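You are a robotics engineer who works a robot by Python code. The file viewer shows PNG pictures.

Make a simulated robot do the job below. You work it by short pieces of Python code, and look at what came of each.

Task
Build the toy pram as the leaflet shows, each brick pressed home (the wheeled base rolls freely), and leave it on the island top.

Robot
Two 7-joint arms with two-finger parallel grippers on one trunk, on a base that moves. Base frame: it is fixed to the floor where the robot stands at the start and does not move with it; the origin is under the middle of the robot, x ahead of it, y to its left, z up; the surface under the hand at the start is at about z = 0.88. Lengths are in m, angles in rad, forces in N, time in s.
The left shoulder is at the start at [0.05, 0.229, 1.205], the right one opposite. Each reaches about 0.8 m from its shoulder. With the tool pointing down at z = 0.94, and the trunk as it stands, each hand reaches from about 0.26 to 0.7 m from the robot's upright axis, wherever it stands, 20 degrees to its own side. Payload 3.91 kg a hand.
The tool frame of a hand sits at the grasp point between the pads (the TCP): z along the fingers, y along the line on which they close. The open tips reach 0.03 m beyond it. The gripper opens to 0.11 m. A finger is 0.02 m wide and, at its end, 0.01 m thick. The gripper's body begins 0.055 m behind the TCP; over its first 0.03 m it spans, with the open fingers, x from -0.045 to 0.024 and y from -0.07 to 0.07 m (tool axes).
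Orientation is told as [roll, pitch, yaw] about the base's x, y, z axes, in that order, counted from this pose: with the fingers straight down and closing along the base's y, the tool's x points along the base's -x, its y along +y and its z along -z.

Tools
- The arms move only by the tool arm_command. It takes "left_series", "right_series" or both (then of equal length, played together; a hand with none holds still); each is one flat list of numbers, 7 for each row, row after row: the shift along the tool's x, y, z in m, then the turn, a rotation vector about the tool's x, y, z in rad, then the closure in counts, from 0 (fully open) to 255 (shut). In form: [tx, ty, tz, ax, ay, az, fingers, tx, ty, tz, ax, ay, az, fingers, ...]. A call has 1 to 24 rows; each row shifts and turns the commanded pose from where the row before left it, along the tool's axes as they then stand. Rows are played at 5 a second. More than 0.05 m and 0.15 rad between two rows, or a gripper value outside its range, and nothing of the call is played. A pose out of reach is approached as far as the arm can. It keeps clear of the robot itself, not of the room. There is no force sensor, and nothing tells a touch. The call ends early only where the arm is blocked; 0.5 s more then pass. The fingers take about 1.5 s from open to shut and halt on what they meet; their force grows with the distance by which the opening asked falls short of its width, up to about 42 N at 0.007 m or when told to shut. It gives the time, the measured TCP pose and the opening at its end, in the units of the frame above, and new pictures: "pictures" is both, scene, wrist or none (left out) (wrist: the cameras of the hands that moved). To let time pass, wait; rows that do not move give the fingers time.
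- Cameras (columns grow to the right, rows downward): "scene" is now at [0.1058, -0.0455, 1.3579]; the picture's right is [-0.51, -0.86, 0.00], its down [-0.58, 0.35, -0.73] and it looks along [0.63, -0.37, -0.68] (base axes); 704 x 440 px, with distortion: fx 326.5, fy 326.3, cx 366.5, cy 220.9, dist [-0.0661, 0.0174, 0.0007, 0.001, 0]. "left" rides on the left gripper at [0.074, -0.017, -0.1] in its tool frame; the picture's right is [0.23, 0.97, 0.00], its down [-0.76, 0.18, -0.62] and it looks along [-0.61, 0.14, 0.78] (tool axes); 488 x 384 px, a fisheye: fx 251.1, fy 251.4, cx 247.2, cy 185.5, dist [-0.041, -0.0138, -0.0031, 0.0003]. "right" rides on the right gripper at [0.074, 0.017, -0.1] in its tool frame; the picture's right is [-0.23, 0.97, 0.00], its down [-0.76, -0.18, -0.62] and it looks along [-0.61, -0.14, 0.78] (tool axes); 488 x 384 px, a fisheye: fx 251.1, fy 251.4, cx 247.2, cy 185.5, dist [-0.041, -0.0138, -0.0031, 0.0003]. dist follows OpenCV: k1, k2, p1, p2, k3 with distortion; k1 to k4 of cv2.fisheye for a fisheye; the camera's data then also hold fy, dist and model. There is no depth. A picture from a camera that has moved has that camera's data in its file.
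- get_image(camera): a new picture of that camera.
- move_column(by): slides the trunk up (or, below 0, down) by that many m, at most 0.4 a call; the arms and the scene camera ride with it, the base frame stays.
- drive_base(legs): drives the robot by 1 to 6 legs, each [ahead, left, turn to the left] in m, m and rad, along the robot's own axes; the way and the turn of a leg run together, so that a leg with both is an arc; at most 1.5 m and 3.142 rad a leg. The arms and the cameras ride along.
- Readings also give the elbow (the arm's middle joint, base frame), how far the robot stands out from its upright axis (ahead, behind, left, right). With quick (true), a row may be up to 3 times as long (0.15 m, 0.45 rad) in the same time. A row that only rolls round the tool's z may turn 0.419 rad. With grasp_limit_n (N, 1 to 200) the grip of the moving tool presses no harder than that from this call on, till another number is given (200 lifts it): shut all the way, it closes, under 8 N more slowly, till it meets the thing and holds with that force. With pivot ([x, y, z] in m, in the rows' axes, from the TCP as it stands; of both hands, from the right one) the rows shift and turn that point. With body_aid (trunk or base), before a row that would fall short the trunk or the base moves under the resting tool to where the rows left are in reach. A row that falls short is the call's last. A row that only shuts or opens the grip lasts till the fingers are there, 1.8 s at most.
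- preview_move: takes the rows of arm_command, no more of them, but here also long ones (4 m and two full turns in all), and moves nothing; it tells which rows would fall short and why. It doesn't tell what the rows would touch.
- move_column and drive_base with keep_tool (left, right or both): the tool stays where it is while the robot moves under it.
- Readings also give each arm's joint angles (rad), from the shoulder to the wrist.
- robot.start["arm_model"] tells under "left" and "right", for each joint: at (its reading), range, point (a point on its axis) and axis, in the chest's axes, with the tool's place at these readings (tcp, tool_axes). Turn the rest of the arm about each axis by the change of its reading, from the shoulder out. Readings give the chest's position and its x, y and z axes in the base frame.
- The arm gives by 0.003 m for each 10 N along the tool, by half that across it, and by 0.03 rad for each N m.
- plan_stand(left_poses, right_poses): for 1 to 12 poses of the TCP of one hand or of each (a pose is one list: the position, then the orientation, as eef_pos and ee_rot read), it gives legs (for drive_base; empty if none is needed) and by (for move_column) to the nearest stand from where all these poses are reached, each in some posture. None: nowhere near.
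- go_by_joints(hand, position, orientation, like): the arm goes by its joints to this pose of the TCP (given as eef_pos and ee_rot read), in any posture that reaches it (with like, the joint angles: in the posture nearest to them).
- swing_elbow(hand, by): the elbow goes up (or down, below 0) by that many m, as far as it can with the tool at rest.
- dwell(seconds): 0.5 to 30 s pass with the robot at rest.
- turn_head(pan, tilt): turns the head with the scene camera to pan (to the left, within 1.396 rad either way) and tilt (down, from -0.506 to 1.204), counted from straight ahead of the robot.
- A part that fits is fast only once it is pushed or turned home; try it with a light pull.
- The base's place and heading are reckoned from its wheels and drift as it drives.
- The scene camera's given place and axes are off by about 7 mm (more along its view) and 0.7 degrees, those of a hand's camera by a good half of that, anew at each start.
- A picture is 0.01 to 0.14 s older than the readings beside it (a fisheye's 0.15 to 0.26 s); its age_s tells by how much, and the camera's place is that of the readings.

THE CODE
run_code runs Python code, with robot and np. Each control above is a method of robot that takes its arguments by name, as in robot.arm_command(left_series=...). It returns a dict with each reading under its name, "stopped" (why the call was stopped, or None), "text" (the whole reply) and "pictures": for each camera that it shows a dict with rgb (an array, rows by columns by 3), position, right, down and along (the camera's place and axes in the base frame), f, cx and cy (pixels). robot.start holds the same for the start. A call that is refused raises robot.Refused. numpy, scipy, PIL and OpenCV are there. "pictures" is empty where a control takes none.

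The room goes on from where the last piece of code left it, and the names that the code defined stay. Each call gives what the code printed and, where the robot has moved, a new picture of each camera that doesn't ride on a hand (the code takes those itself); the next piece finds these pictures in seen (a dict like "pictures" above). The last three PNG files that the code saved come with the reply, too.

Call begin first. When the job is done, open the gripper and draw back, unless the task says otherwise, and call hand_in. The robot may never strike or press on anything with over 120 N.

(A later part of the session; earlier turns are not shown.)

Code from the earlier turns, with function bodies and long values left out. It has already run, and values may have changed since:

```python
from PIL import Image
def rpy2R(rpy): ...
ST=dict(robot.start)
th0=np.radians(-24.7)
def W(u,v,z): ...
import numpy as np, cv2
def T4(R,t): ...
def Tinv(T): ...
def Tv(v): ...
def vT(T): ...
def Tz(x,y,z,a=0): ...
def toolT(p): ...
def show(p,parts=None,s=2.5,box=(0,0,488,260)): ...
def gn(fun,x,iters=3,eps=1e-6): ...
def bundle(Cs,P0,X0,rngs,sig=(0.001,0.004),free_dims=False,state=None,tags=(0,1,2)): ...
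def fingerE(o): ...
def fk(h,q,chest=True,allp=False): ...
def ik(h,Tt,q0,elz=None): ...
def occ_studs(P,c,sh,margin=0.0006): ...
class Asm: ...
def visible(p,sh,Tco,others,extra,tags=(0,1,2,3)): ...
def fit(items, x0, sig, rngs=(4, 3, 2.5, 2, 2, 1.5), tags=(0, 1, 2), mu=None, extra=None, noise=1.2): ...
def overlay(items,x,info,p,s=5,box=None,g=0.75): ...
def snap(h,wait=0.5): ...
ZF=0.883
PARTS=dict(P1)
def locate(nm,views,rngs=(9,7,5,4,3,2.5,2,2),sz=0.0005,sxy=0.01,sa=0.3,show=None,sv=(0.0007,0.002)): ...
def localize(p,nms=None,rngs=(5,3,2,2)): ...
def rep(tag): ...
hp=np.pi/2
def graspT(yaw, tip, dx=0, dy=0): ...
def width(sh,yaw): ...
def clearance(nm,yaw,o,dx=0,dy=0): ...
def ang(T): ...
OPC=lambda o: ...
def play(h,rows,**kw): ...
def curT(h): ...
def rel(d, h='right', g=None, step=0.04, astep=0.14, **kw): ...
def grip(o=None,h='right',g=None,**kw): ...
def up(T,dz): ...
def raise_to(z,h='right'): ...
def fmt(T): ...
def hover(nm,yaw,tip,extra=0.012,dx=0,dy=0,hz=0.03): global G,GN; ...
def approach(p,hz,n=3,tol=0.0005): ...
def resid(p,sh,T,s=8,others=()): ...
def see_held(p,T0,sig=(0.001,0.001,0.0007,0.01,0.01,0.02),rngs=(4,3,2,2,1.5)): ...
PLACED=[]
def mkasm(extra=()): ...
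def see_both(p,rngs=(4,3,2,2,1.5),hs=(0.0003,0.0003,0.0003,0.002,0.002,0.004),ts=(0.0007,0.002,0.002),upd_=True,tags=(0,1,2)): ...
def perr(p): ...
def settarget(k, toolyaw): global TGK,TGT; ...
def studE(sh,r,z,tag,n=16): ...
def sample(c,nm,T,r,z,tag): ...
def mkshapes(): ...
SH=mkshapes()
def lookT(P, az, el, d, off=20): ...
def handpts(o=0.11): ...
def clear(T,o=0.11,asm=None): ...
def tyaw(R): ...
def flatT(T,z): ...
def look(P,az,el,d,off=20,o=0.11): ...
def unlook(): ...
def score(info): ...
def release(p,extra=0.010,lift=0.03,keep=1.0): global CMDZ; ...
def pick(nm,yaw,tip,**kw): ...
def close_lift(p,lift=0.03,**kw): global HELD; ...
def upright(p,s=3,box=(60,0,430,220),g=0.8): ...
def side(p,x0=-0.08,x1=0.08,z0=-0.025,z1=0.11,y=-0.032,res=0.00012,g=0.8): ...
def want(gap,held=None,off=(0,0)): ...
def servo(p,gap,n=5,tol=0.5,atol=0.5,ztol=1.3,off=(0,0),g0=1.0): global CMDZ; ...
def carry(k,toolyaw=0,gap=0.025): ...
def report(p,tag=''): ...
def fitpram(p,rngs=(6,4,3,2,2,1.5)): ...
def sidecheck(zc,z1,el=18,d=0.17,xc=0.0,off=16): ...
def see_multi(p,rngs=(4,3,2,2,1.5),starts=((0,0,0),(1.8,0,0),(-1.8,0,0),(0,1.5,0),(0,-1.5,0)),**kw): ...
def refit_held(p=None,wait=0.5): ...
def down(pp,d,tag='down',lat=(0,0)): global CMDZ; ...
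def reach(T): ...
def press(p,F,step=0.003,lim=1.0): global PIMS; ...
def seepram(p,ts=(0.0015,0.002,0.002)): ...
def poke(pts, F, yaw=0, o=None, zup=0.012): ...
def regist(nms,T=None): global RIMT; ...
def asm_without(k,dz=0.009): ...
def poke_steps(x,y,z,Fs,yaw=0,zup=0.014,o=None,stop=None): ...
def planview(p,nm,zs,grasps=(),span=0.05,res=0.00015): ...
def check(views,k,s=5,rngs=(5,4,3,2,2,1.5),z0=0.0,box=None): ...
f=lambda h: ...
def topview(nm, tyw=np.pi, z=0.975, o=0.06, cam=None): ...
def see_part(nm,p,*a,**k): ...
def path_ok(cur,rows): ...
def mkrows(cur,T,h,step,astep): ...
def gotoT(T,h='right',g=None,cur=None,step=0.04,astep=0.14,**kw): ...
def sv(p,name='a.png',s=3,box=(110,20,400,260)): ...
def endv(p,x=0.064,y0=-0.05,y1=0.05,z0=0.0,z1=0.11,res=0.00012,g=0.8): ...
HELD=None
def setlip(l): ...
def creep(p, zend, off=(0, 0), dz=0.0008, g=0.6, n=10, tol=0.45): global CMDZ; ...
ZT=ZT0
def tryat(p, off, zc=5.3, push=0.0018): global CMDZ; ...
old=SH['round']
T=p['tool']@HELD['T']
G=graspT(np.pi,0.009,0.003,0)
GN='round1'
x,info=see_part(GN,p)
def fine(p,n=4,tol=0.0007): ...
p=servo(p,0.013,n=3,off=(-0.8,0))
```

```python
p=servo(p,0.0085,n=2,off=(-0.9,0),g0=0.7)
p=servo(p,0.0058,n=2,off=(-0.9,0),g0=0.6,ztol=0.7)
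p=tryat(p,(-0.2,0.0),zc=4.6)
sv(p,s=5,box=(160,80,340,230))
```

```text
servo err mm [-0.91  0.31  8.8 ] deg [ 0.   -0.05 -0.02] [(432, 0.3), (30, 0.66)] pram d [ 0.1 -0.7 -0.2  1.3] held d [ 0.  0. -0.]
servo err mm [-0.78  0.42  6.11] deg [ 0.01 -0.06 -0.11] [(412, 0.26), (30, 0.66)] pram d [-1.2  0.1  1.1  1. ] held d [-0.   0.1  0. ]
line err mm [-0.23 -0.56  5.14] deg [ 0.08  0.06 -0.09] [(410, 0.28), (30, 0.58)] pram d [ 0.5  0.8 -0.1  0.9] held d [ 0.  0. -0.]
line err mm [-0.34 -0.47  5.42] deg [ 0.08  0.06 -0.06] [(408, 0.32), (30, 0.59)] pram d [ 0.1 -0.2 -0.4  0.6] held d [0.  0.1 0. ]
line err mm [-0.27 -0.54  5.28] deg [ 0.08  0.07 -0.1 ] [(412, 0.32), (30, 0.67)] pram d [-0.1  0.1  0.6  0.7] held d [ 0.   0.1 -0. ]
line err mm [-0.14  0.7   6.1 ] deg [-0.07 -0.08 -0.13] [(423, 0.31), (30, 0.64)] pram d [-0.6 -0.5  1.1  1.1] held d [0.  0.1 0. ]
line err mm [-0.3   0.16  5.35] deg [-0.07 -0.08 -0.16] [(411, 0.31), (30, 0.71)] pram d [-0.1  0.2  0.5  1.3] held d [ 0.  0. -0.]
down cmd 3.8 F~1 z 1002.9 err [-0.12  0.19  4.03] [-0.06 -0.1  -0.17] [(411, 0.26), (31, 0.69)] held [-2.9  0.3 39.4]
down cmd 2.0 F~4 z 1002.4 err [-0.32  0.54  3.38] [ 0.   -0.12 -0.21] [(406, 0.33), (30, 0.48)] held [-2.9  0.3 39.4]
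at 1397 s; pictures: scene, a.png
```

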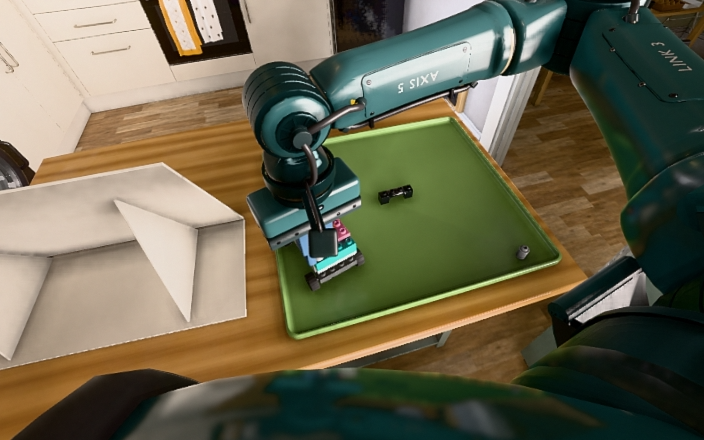

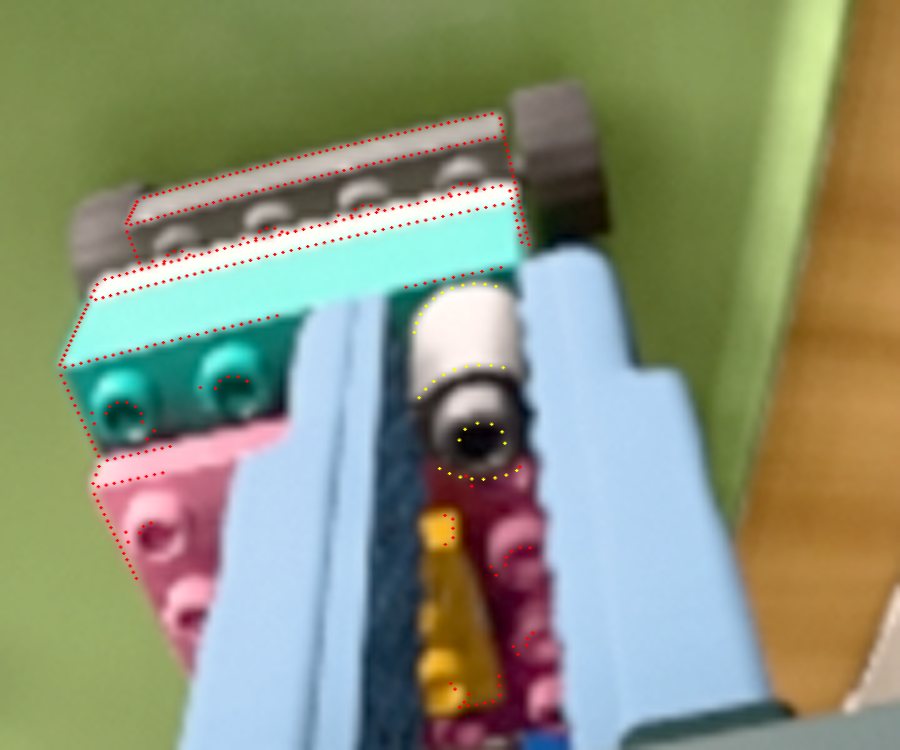

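```python
p=down(p,0.0015); p=down(p,0.0015)
sv(p,s=5,box=(160,80,340,230))
```

```text
down cmd 0.5 F~8 z 1000.8 err [-0.23  0.51  2.97] [ 0.03 -0.16 -0.25] [(409, 0.34), (30, 0.45)] held [-3.   0.3 39.2]
down cmd -1.0 F~6 z 1001.0 err [-0.03  0.4   0.85] [ 0.06 -0.18 -0.25] [(401, 0.31), (28, 0.43)] held [-3.1  0.3 39.1]
at 1399 s; pictures: scene, a.png
```

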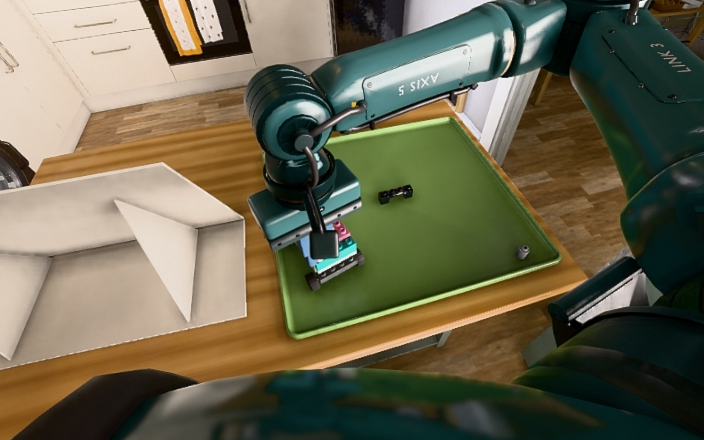

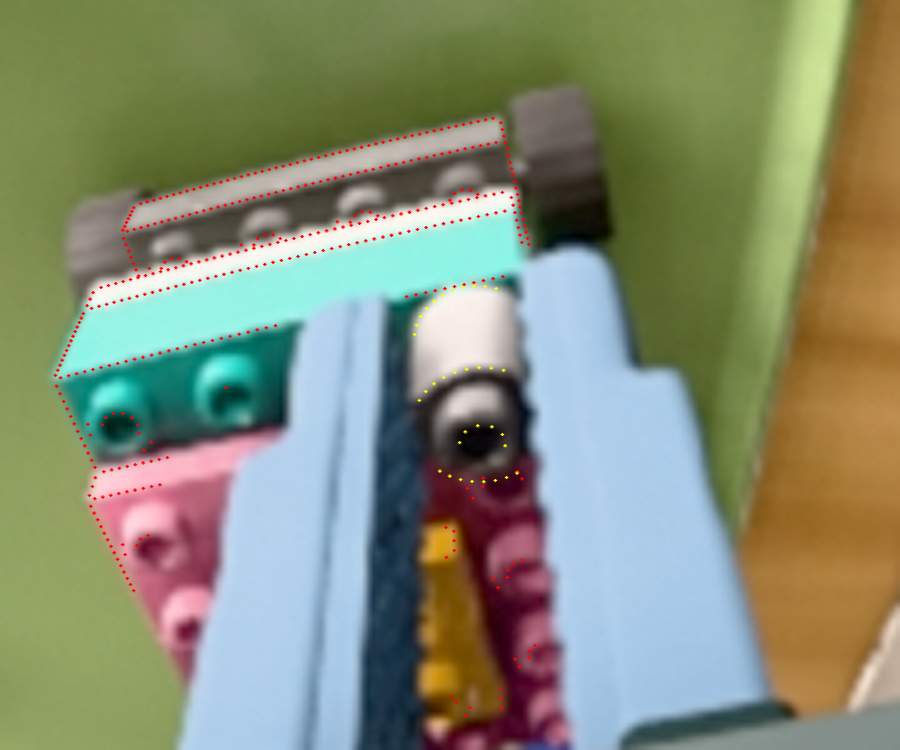

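```python
p=down(p,0.0015); p=down(p,0.0015); p=down(p,0.001)
sv(p,s=5,box=(160,80,340,230))
```

```text
down cmd -2.5 F~8 z 1000.5 err [0.06 0.4  0.06] [ 0.09 -0.18 -0.24] [(398, 0.3), (28, 0.47)] held [-3.1  0.3 39.2]
down cmd -4.0 F~14 z 998.5 err [-0.01  0.49  0.19] [ 0.11 -0.07 -0.23] [(397, 0.27), (29, 0.45)] held [-3.1  0.3 39.1]
down cmd -5.0 F~17 z 998.5 err [0.1  0.42 0.02] [ 0.12 -0.01 -0.24] [(398, 0.28), (30, 0.49)] held [-3.1  0.3 39.1]
at 1402 s; pictures: scene, a.png
```

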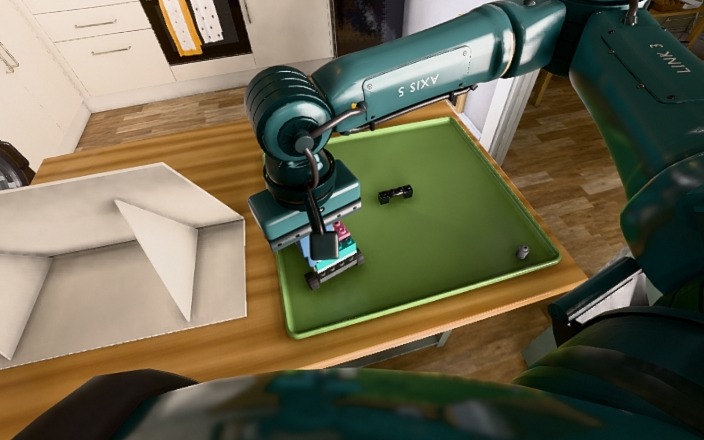

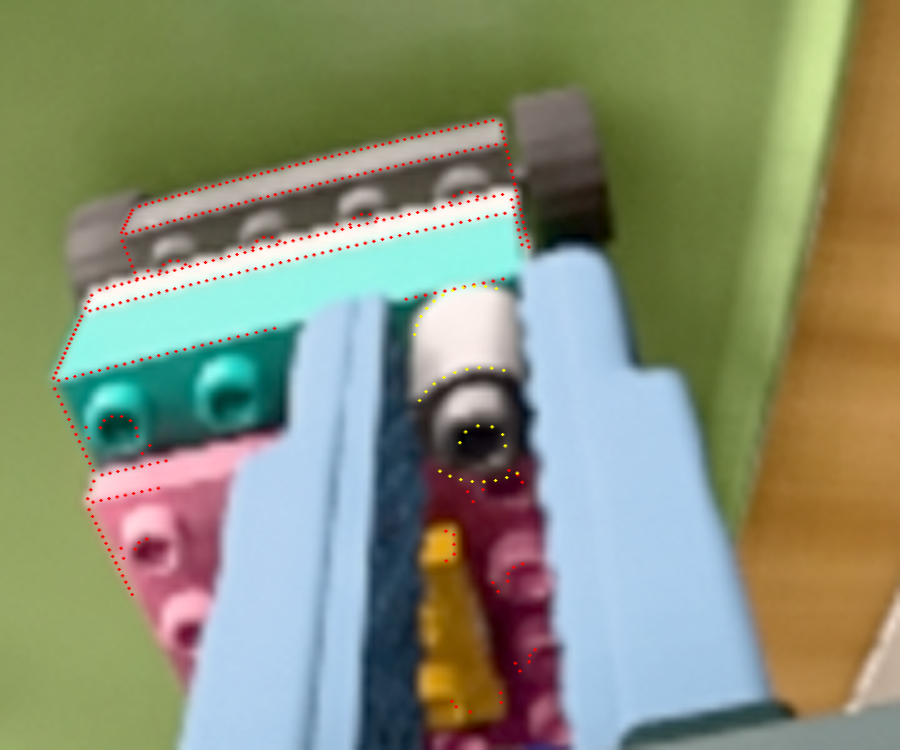

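```python
release(p,extra=0.008,lift=0.03)
PLACED.append('roundL'); ASM=mkasm()
for y in (0,hp,np.pi,-hp):
    T=PARTS['round2'][1]@graspT(y,0.009); print(round(np.degrees(y)),clearance('round2',y,0.03),clear(T,0.03),reach(T),reach(up(T,0.155)))
```

```text
0 (np.float64(15.4), 'rim') (189, -15, 369) (array([ 1.25,  1.81, -1.69,  2.32, -1.82,  1.21, -2.38]), np.float64(0.0)) (array([ 1.6 ,  1.87, -1.36,  2.36, -1.4 ,  1.75, -2.43]), np.float64(0.0))
90 (np.float64(-0.1), 'rim') (218, -15, 399) (array([ 1.25,  1.81, -1.69,  2.32, -1.82,  1.21,  2.33]), np.float64(0.0)) (array([ 1.6 ,  1.87, -1.36,  2.36, -1.4 ,  1.75,  2.28]), np.float64(0.0))
180 (np.float64(15.4), 'rim') (191, -15, 369) (array([ 1.25,  1.81, -1.69,  2.32, -1.82,  1.21,  0.76]), np.float64(0.0)) (array([ 1.6 ,  1.87, -1.36,  2.36, -1.4 ,  1.75,  0.71]), np.float64(0.0))
-90 (np.float64(-0.1), 'rim') (168, -15, 339) (array([ 1.25,  1.81, -1.69,  2.32, -1.82,  1.21, -0.81]), np.float64(0.0)) (array([ 1.6 ,  1.87, -1.36,  2.36, -1.4 ,  1.75, -0.86]), np.float64(0.0))
at 1404 s; pictures: scene
```

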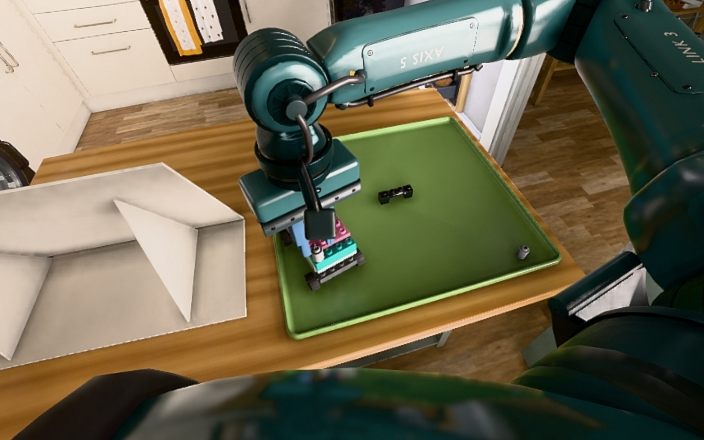

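```python
raise_to(ZT); gotoT(T4(rpy2R([0,0,th0]),W(0.60,0.0,ZT)))
p=hover('round2',0,0.009,extra=0.014,dx=-0.003,hz=0.03)
sv(p,'b.png',s=5,box=(160,40,340,200))
p=approach(p,0.020,n=2,tol=0.0008)
sv(p,s=7,box=(190,70,310,190))
```

```text
part shift [-0.5977 -1.0608 -0.     -0.075  -0.0129  0.1292] [(57, 0.43)] open 0.03 to grasp mm [ 1.16  0.52 28.95]  deg [-0.06  0.12  0.17] q [1.562, 1.881, -1.815, 2.361, -1.752, 1.389, -2.442]
 left mm [-1.8  -0.23  0.91]  deg [0.08 0.24 0.2 ] [(50, 0.47)]
 left mm [0.43 0.1  0.51]  deg [-0.33 -0.39 -0.23] [(54, 0.35)]
at 1413 s; pictures: scene, b.png, a.png
```

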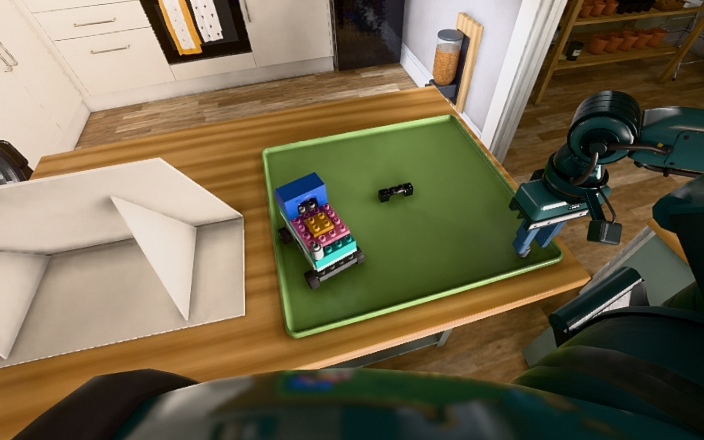

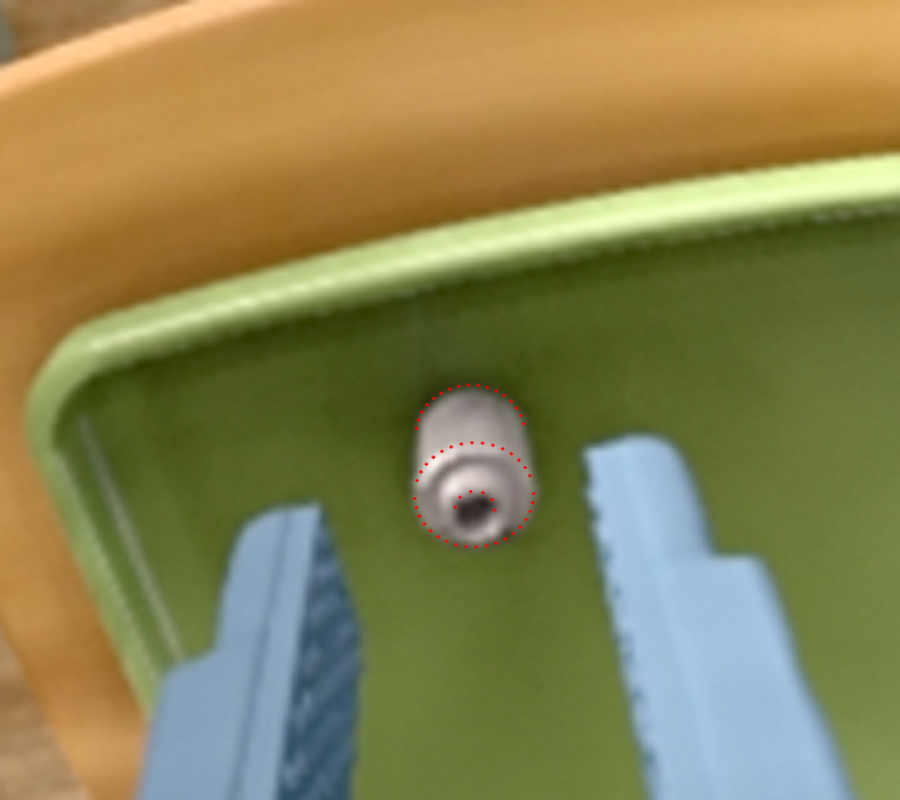

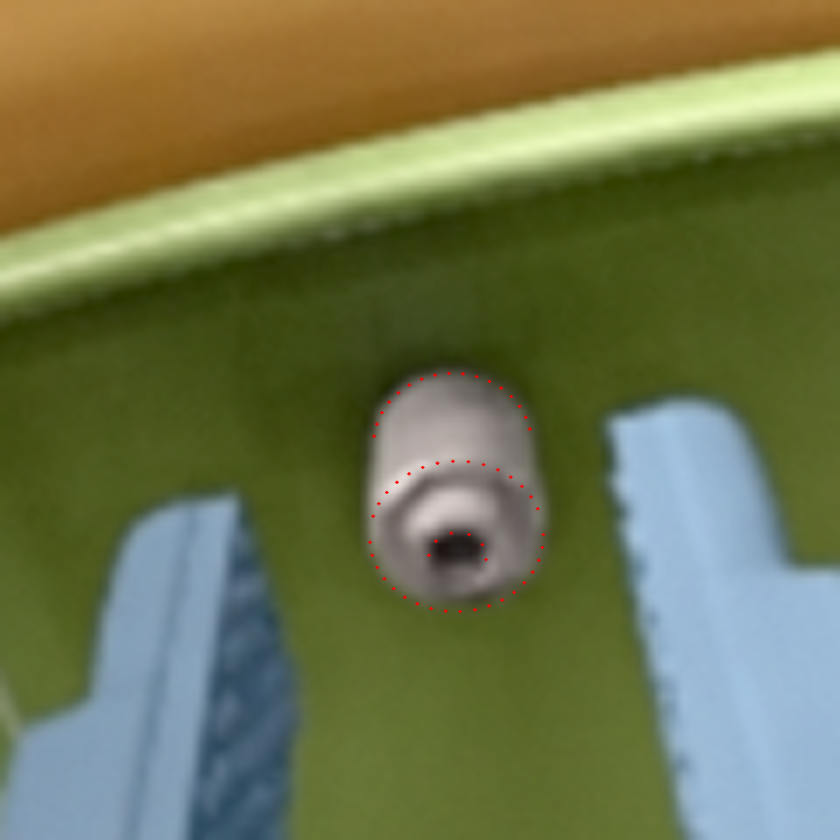

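```python
p=approach(p,0.005,n=1); p=fine(p)
v=vT(Tinv(p['toolf'])@PARTS[GN][1]@G)
if np.abs(v[:3]).max()<0.0012:
    p=close_lift(p,0.03)
sv(p,s=7,box=(190,70,310,190))
```

```text
left mm [-1.2   0.14  0.03]  deg [0.02 0.14 0.2 ] [(56, 0.48)]
 left mm [-0.38  0.27  0.2 ]  deg [-0.01  0.2   0.23] [(54, 0.56)]
opening 0.014
held: shift [ 0.08  0.14 -0.   -0.06  0.27 -0.  ] [(31, 0.46)] 
 vs nominal mm [-0.47  0.14  0.2 ]  deg [-0.    0.21  0.  ] open 0.014
at 1417 s; pictures: scene, a.png
```

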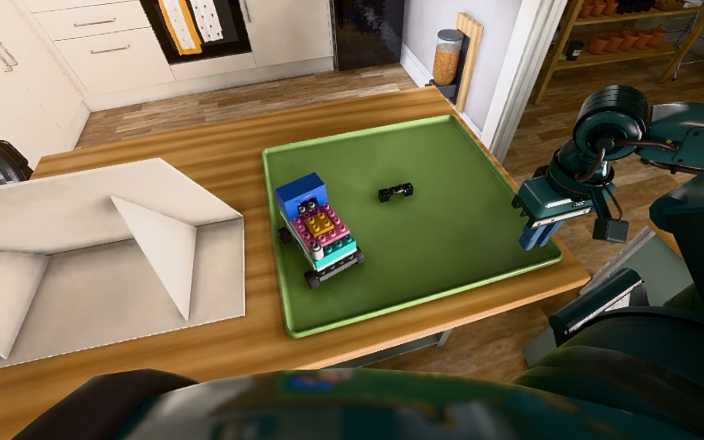

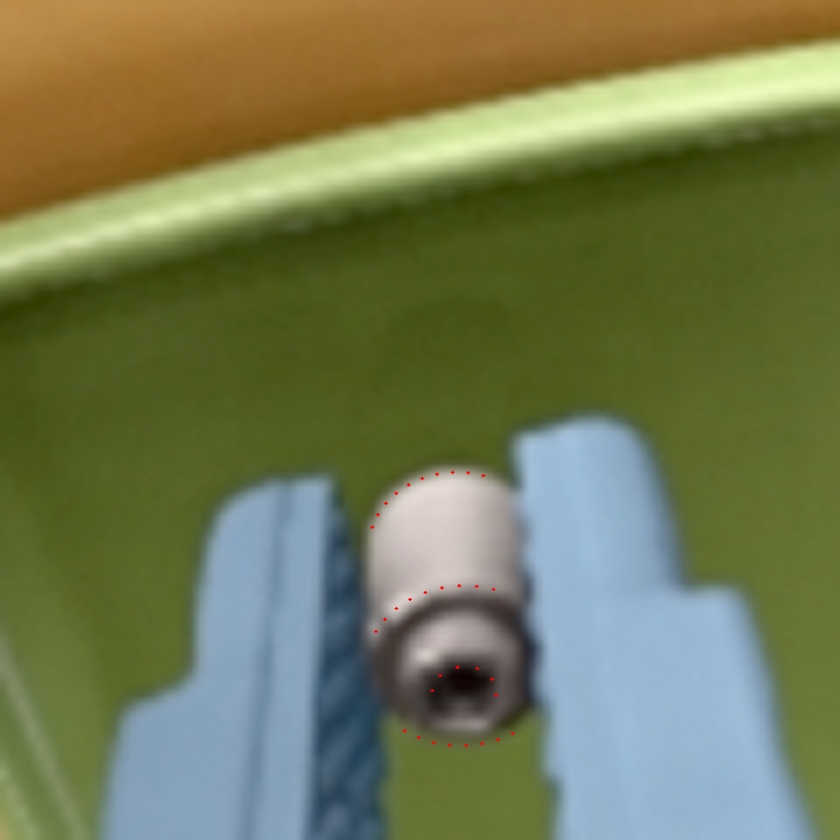

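```python
raise_to(ZT); gotoT(T4(rpy2R([0,0,th0]),W(0.59,-0.02,ZT)))
p=carry('roundR',0,0.024)
p=servo(p,0.013,n=3,off=(-0.9,0.2))
p=servo(p,0.0085,n=2,off=(-0.9,0.2),g0=0.7)
p=servo(p,0.0058,n=2,off=(-0.9,0.2),g0=0.6,ztol=0.7)
sv(p,s=5,box=(180,60,380,230))
```

```text
yaw off wish 0.0
refit held [ 0.18  0.06 -0.65 -0.06  0.05 -0.  ] [(30, 0.43)] mm [-0.65  0.21  0.84]  deg [ 0.    0.21 -0.  ] 0.014
carry err mm [-2.04  0.17 19.67] deg [-0.08  0.27  0.08] [(587, 0.33), (32, 0.41)] pram d [ 0.4 -1.1 -1.   3.3] held d [ 0.  0. -0.]
[1.496, 0.81, -1.499, 2.21, -1.602, 1.616, -1.84]
servo err mm [-1.01 -0.25 13.53] deg [ 0.02  0.2  -0.04] [(562, 0.28), (30, 0.38)] pram d [ 0.9 -0.   3.6  2.1] held d [ 0.1 -0.   0. ]
servo err mm [-1.26 -0.18  8.82] deg [-0.04  0.2   0.02] [(540, 0.33), (31, 0.42)] pram d [ 0.2  1.1 -2.1  2.8] held d [0. 0. 0.]
servo err mm [-1.3  -0.11  7.24] deg [-0.09  0.19 -0.13] [(542, 0.31), (29, 0.44)] pram d [ 0.4 -0.7  5.5  1.4] held d [0. 0. 0.]
servo err mm [0.34 0.21 5.48] deg [ 0.1  -0.44 -0.05] [(543, 0.31), (30, 0.66)] pram d [-1.   0.2 -4.1  2.8] held d [-0.  0. -0.]
at 1427 s; pictures: scene, a.png
```

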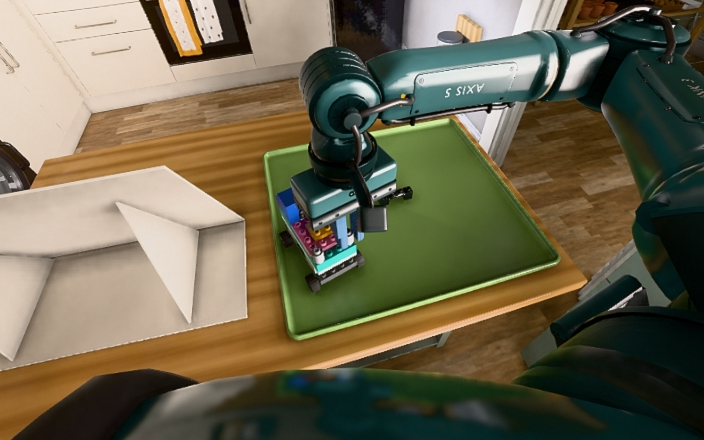

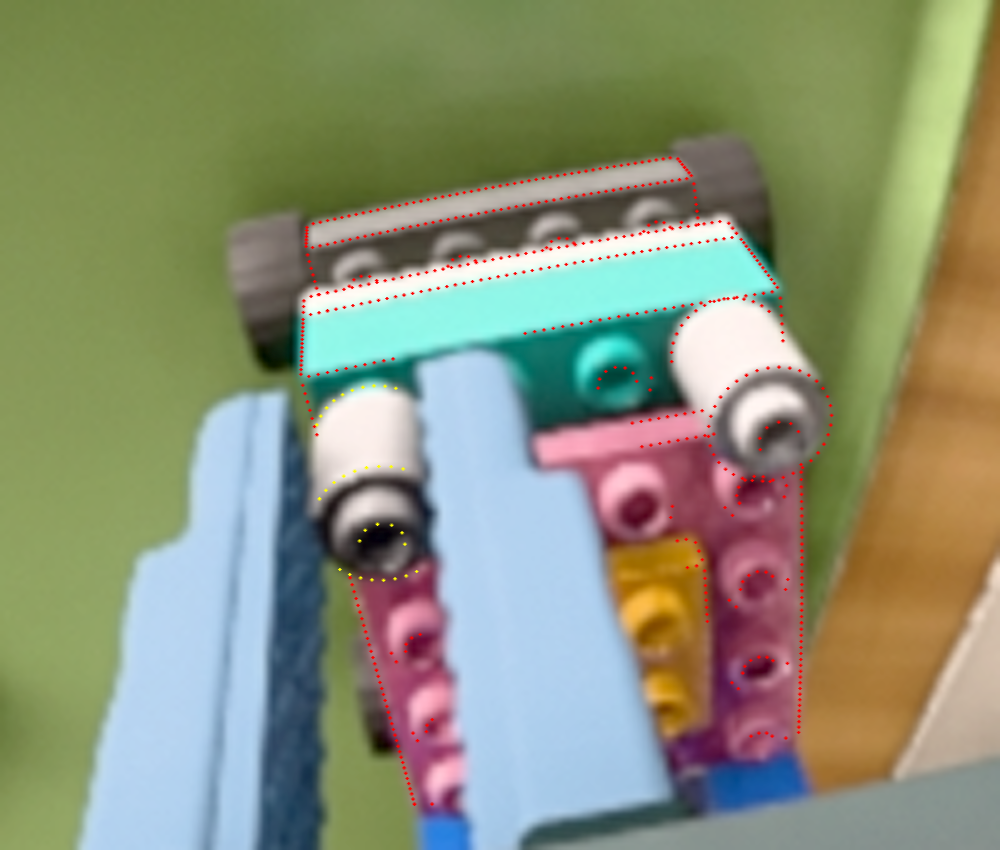

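```python
p=tryat(p,(0.0,0.2),zc=4.5)
sv(p,s=5,box=(180,60,380,230))
```

```text
line err mm [0.12 0.1  5.98] deg [ 0.11 -0.46 -0.07] [(544, 0.32), (32, 0.57)] pram d [0.1 0.1 0.4 2.3] held d [-0. -0. -0.]
down cmd 4.5 F~0 z 1005.2 err [0.57 0.26 4.25] [ 0.08 -0.43  0.03] [(540, 0.32), (29, 0.34)] held [-3.6  0.2 39.8]
down cmd 2.7 F~0 z 1002.9 err [0.79 0.31 1.79] [ 0.09 -0.37  0.09] [(525, 0.26), (29, 0.37)] held [-3.6  0.2 39.8]
at 1430 s; pictures: scene, a.png
```

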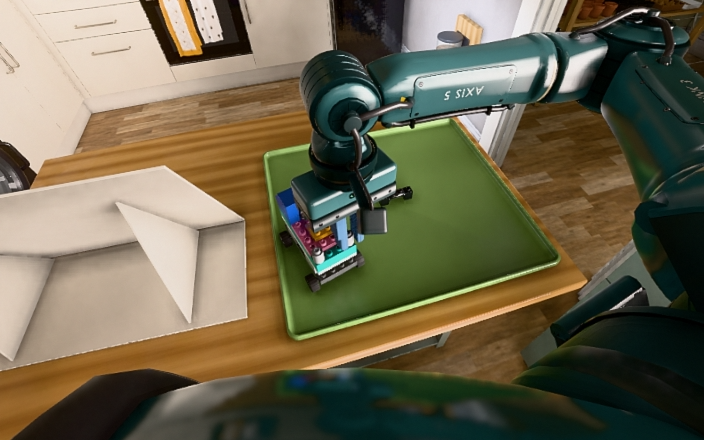

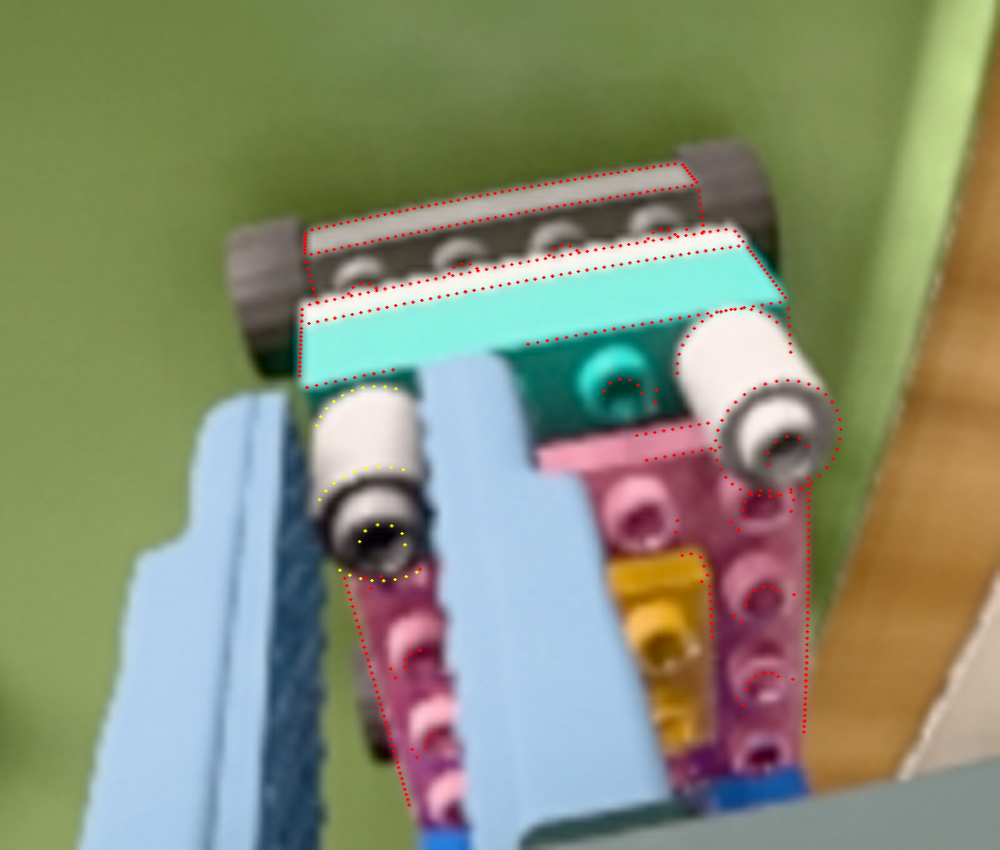

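```python
for d in (0.002,0.002,0.002,0.0015,0.0012):
    p=down(p,d); e=perr(p)
    if np.abs(e[3:]).max()>1.6 or p['bad']: print('off line'); break
sv(p,s=5,box=(180,60,380,230))
```

```text
down cmd 0.7 F~1 z 1001.6 err [0.93 0.23 1.03] [ 0.06 -0.36  0.  ] [(532, 0.31), (29, 0.48)] held [-3.6  0.2 39.8]
down cmd -1.3 F~2 z 1000.5 err [ 1.39  0.33 -0.83] [ 0.04 -0.34  0.03] [(518, 0.28), (16, 0.76)] held [-3.8  0.3 39.6]
down cmd -3.3 F~4 z 998.4 err [ 1.21  0.24 -2.17] [ 0.02 -0.33  0.04] [(518, 0.27), (14, 0.93)] held [-3.8  0.2 39.7]
down cmd -4.8 F~9 z 998.3 err [ 1.14  0.27 -2.15] [ 0.03 -0.22  0.09] [(514, 0.28), (15, 0.91)] held [-3.7  0.3 39.7]
down cmd -6.0 F~13 z 999.0 err [ 0.87  0.22 -2.24] [0.05 0.07 0.14] [(520, 0.31), (17, 1.16)] held [-3.6  0.3 39.9]
at 1435 s; pictures: scene, a.png
```

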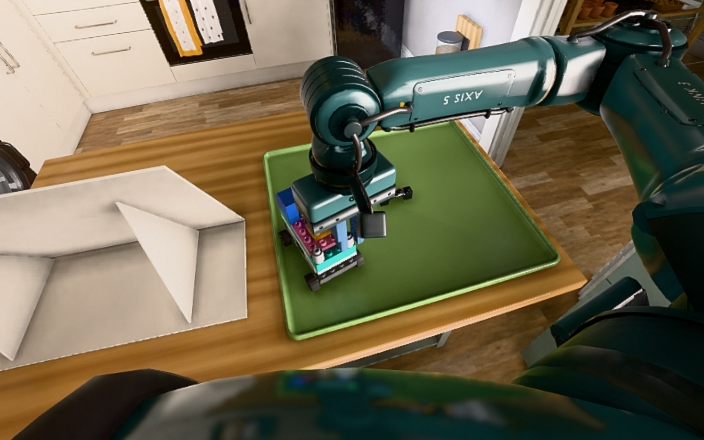

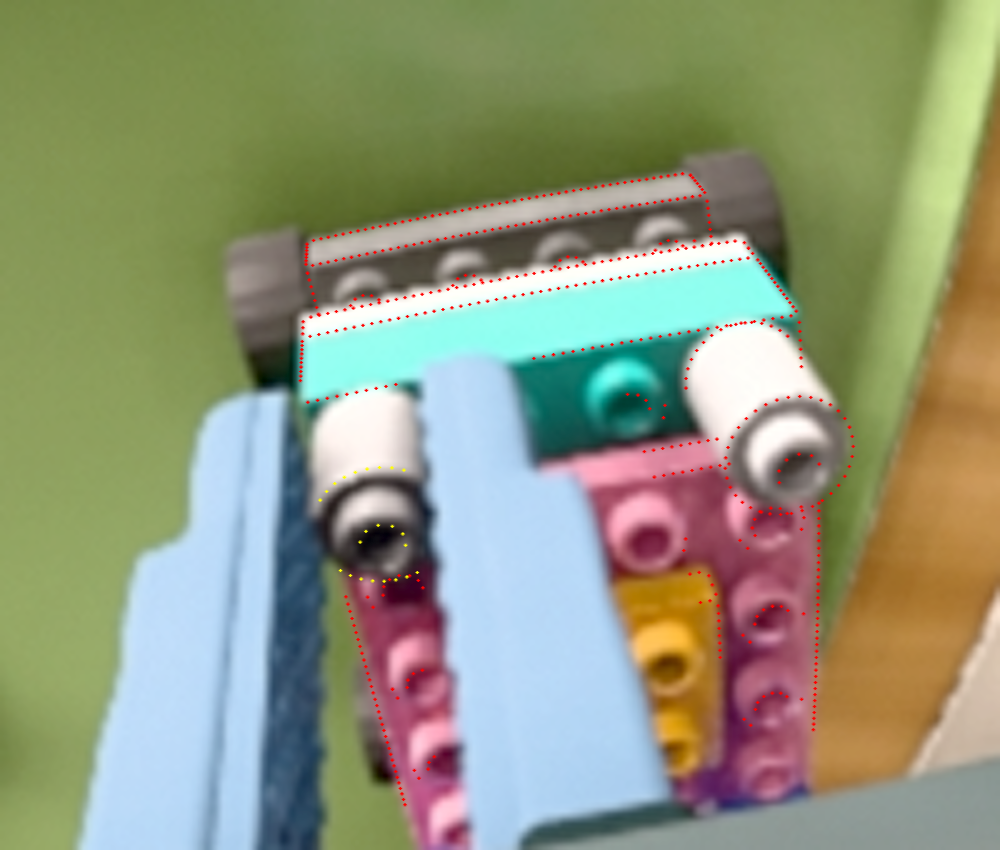

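```python
p=down(p,0.0012)
release(p,extra=0.008,lift=0.03)
PLACED.append('roundR'); ASM=mkasm()
for o in (0.01,0.11): print(clear(lookT([-0.05,-0.032,0.066],270,6,0.10,11),o),reach(lookT([-0.05,-0.032,0.066],270,6,0.10,11)))
v3=look([-0.05,-0.032,0.066],270,6,0.10,11,o=0.01)
if v3 is not None:
    fitpram(v3); unlook()
    Image.fromarray(side(v3,x0=-0.08,x1=0.0,z0=0.04,z1=0.10,y=-0.028,res=0.00007)).save('a.png')
```

```text
down cmd -7.2 F~17 z 997.8 err [ 1.    0.21 -2.08] [0.06 0.21 0.2 ] [(514, 0.33), (16, 1.04)] held [-3.7  0.2 39.7]
(23, 40, 121) (array([ 0.72,  1.18, -1.02,  2.  , -0.67,  0.91,  1.66]), np.float64(0.0))
(0, 40, 106) (array([ 0.72,  1.18, -1.02,  2.  , -0.67,  0.91,  1.66]), np.float64(0.0))
look 270 6 (23, 40, 121) [0.988, 1.222, -1.337, 2.004, -0.532, 0.848, 1.557] elbow z 1.1433
pram [0.6078 0.1532 0.9026] 16.9 moved [0.3 2.3 0.7] [(1006, 0.31)]
at 1455 s; pictures: scene, a.png
```

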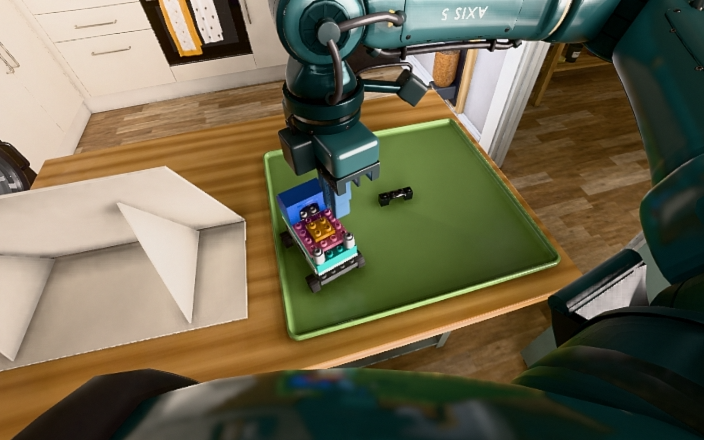

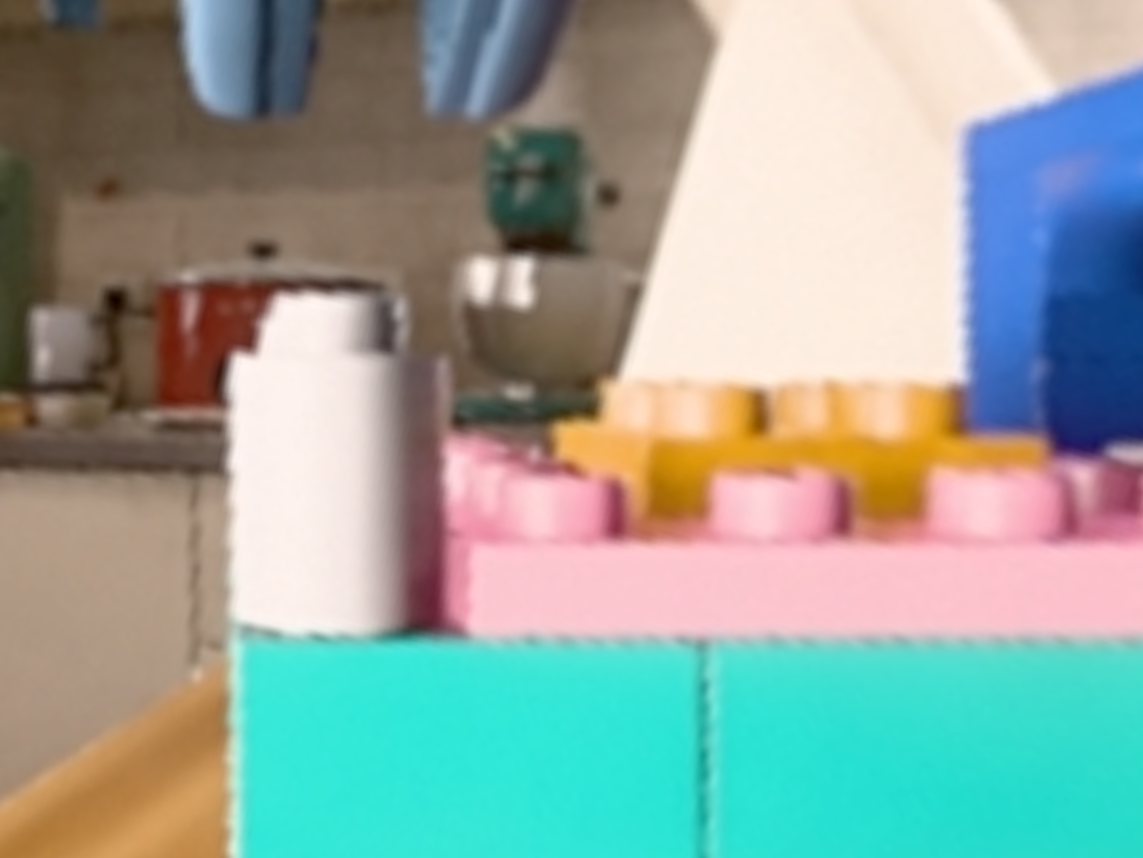

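```python
T=PARTS['black'][1]@graspT(-hp,0.005); print(clearance('black',-hp,0.08),clear(T,0.08),reach(T))
p=pick('black',-hp,0.005,extra=0.016,hz=0.03)
sv(p,box=(60,10,440,280))
```

```text
(np.float64(77.5), 'base') (66, -19, 210) (array([ 1.29,  1.  , -1.54,  1.74, -1.76,  1.39, -2.22]), np.float64(0.0))
part shift [-0.2756  0.4483  6.2278 -1.2897  0.0921  0.1548] [(199, 0.38)] open 0.0802 to grasp mm [-1.32  0.25 31.01]  deg [-0.3  -0.07 -0.55] q [1.34, 1.018, -1.504, 1.782, -1.716, 1.473, -2.206]
 left mm [ 0.77  0.3  -0.22]  deg [ 0.36 -0.38  0.07] [(202, 0.3)]
at 1466 s; pictures: scene, a.png
```

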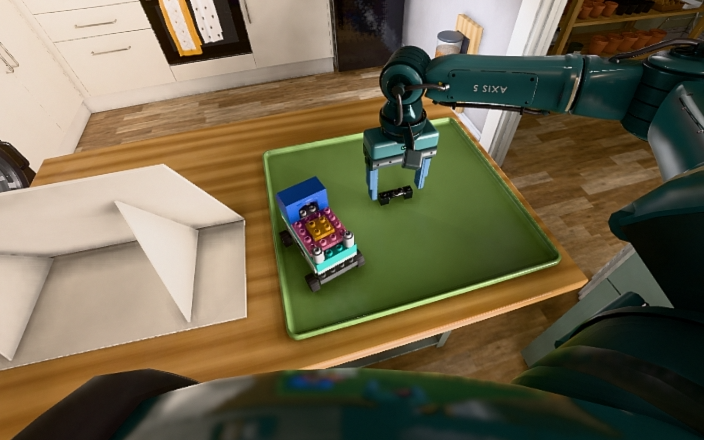

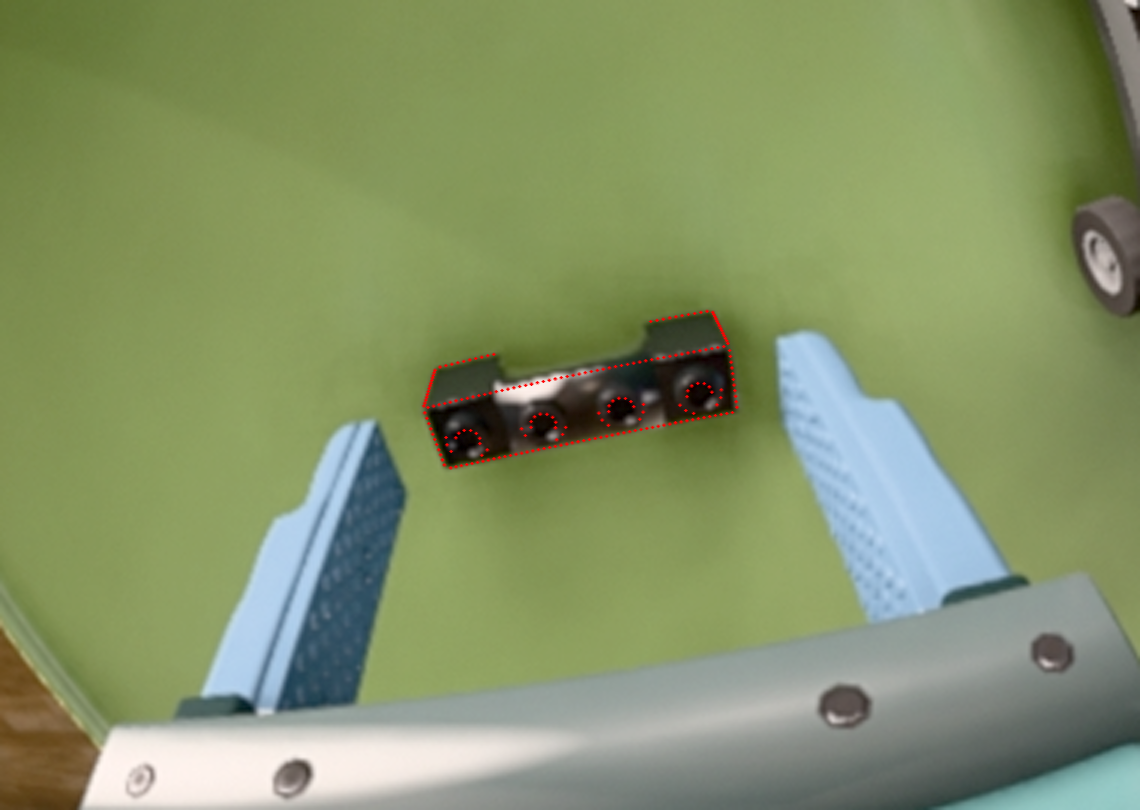

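```python
p=approach(p,0.004,n=1); p=fine(p)
p=close_lift(p,0.03); sv(p,'b.png',box=(60,10,440,280))
if abs(ST['right_opening']-0.0628)<0.002:
    p=carry('black',0,0.022)
    p=servo(p,0.011,n=3,off=(0.2,0.1))
    sv(p,box=(60,10,440,280))
```

```text
left mm [ 0.3  -0.02 -0.08]  deg [0.32 0.16 0.11] [(189, 0.34)]
 left mm [-0.42  0.99  1.12]  deg [0.34 0.05 0.05] [(186, 0.41)]
 left mm [ 1.46  0.16 -0.71]  deg [0.37 0.17 0.01] [(189, 0.57)]
 left mm [-0.25 -0.09 -0.06]  deg [0.32 0.07 0.05] [(185, 0.43)]
opening 0.0631
held: shift [-0.25  0.09 -0.29  0.24 -0.43 -3.78] [(136, 0.42)] 
 vs nominal mm [-0.17 -0.07  0.23]  deg [0.3  0.09 0.22] open 0.0631
yaw off wish 0.2
refit held [ 0.04 -0.39 -0.63  0.41 -0.33 -1.84] [(120, 0.58)] mm [-0.57 -0.05  0.86]  deg [0.28 0.11 0.32] 0.0631
carry err mm [-0.06 -0.27 20.45] deg [-0.27  0.07 -0.22] [(763, 0.38), (128, 0.58)] pram d [ 1.2 -1.7 -1.   0.7] held d [-0. -0. -0.]
[1.464, 0.714, -1.414, 2.171, -1.588, 1.688, -1.785]
servo err mm [ 0.34  0.12 10.62] deg [0.33 0.18 0.2 ] [(668, 0.32), (123, 0.43)] pram d [-0.6 -1.3  2.2  2.4] held d [-0.  -0.1  0. ]
at 1480 s; pictures: scene, b.png, a.png
```

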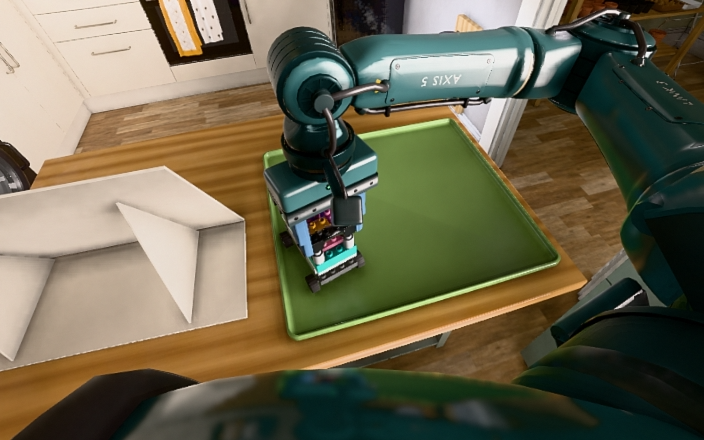

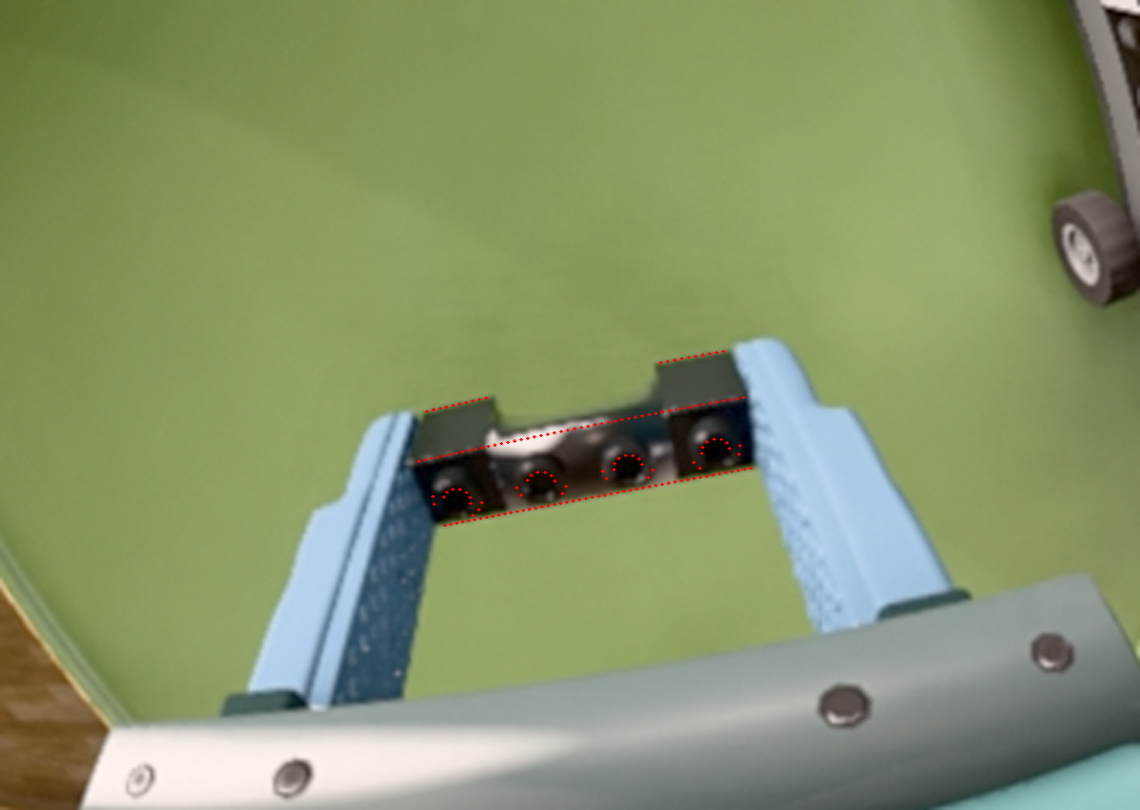

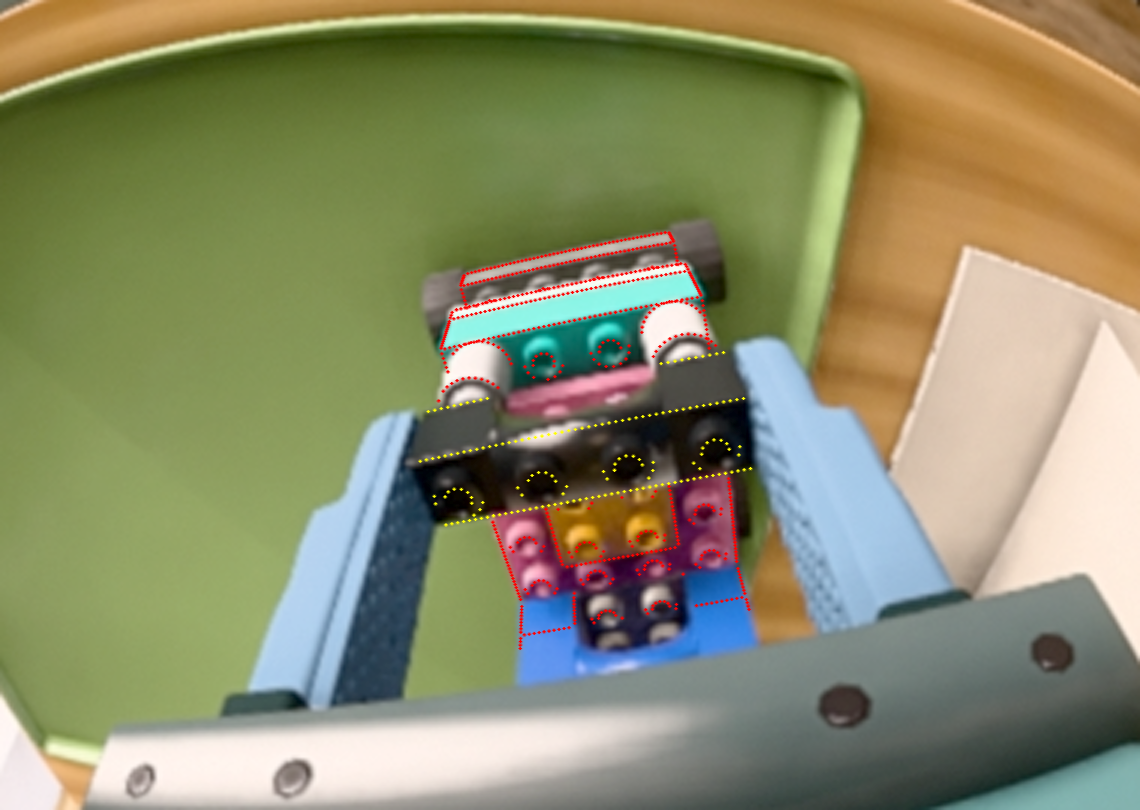

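```python
p=servo(p,0.0065,n=2,off=(0.6,0.15),g0=0.7,atol=0.35)
p=tryat(p,(0.6,0.15),zc=4.0,push=0.0015)
sv(p,s=5,box=(180,60,380,230))
```

```text
servo err mm [ 0.43 -0.2   6.11] deg [ 0.1  -0.23 -0.24] [(673, 0.39), (128, 0.59)] pram d [-1.1 -0.  -3.2  0.9] held d [ 0.  -0.1  0. ]
line err mm [1.13 0.63 5.04] deg [ 0.09 -0.13 -0.29] [(667, 0.33), (122, 0.54)] pram d [1.9 0.5 3.4 0.1] held d [ 0.  -0.1  0. ]
line err mm [1.19 0.61 5.08] deg [ 0.08 -0.14 -0.25] [(672, 0.33), (120, 0.52)] pram d [-0.  -0.  -0.7  0.2] held d [ 0.  -0.1  0. ]
line err mm [ 0.34 -0.16  5.26] deg [ 0.06 -0.21 -0.38] [(670, 0.34), (130, 0.6)] pram d [-0.8 -0.1  2.9  1.6] held d [ 0. -0. -0.]
line err mm [1.09 0.69 5.21] deg [ 0.02 -0.18 -0.29] [(671, 0.35), (122, 0.55)] pram d [ 0.6  0.6 -2.5  1. ] held d [-0.  -0.1  0. ]
line err mm [ 0.35 -0.26  5.04] deg [ 0.11 -0.25 -0.31] [(668, 0.36), (128, 0.57)] pram d [ 0.4 -0.7 -0.4  0.7] held d [ 0.  0. -0.]
line err mm [1.   0.7  5.35] deg [ 0.02 -0.2  -0.28] [(667, 0.35), (123, 0.53)] pram d [-0.4  1.1  0.2  2. ] held d [ 0.  -0.1  0.1]
line err mm [0.95 0.57 5.38] deg [ 0.03 -0.2  -0.28] [(670, 0.35), (123, 0.58)] pram d [ 0.  -0.  -0.6  2. ] held d [ 0.  -0.1  0. ]
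down cmd 3.9 F~1 z 1018.1 err [0.86 0.6  4.13] [-0.   -0.27 -0.26] [(666, 0.35), (125, 0.61)] held [-0.6 -0.2 35.9]
down cmd 2.4 F~0 z 1016.8 err [ 0.44 -0.18  2.13] [-0.04 -0.3  -0.32] [(649, 0.33), (128, 0.52)] held [-0.6 -0.2 35.9]
at 1489 s; pictures: scene, a.png
```

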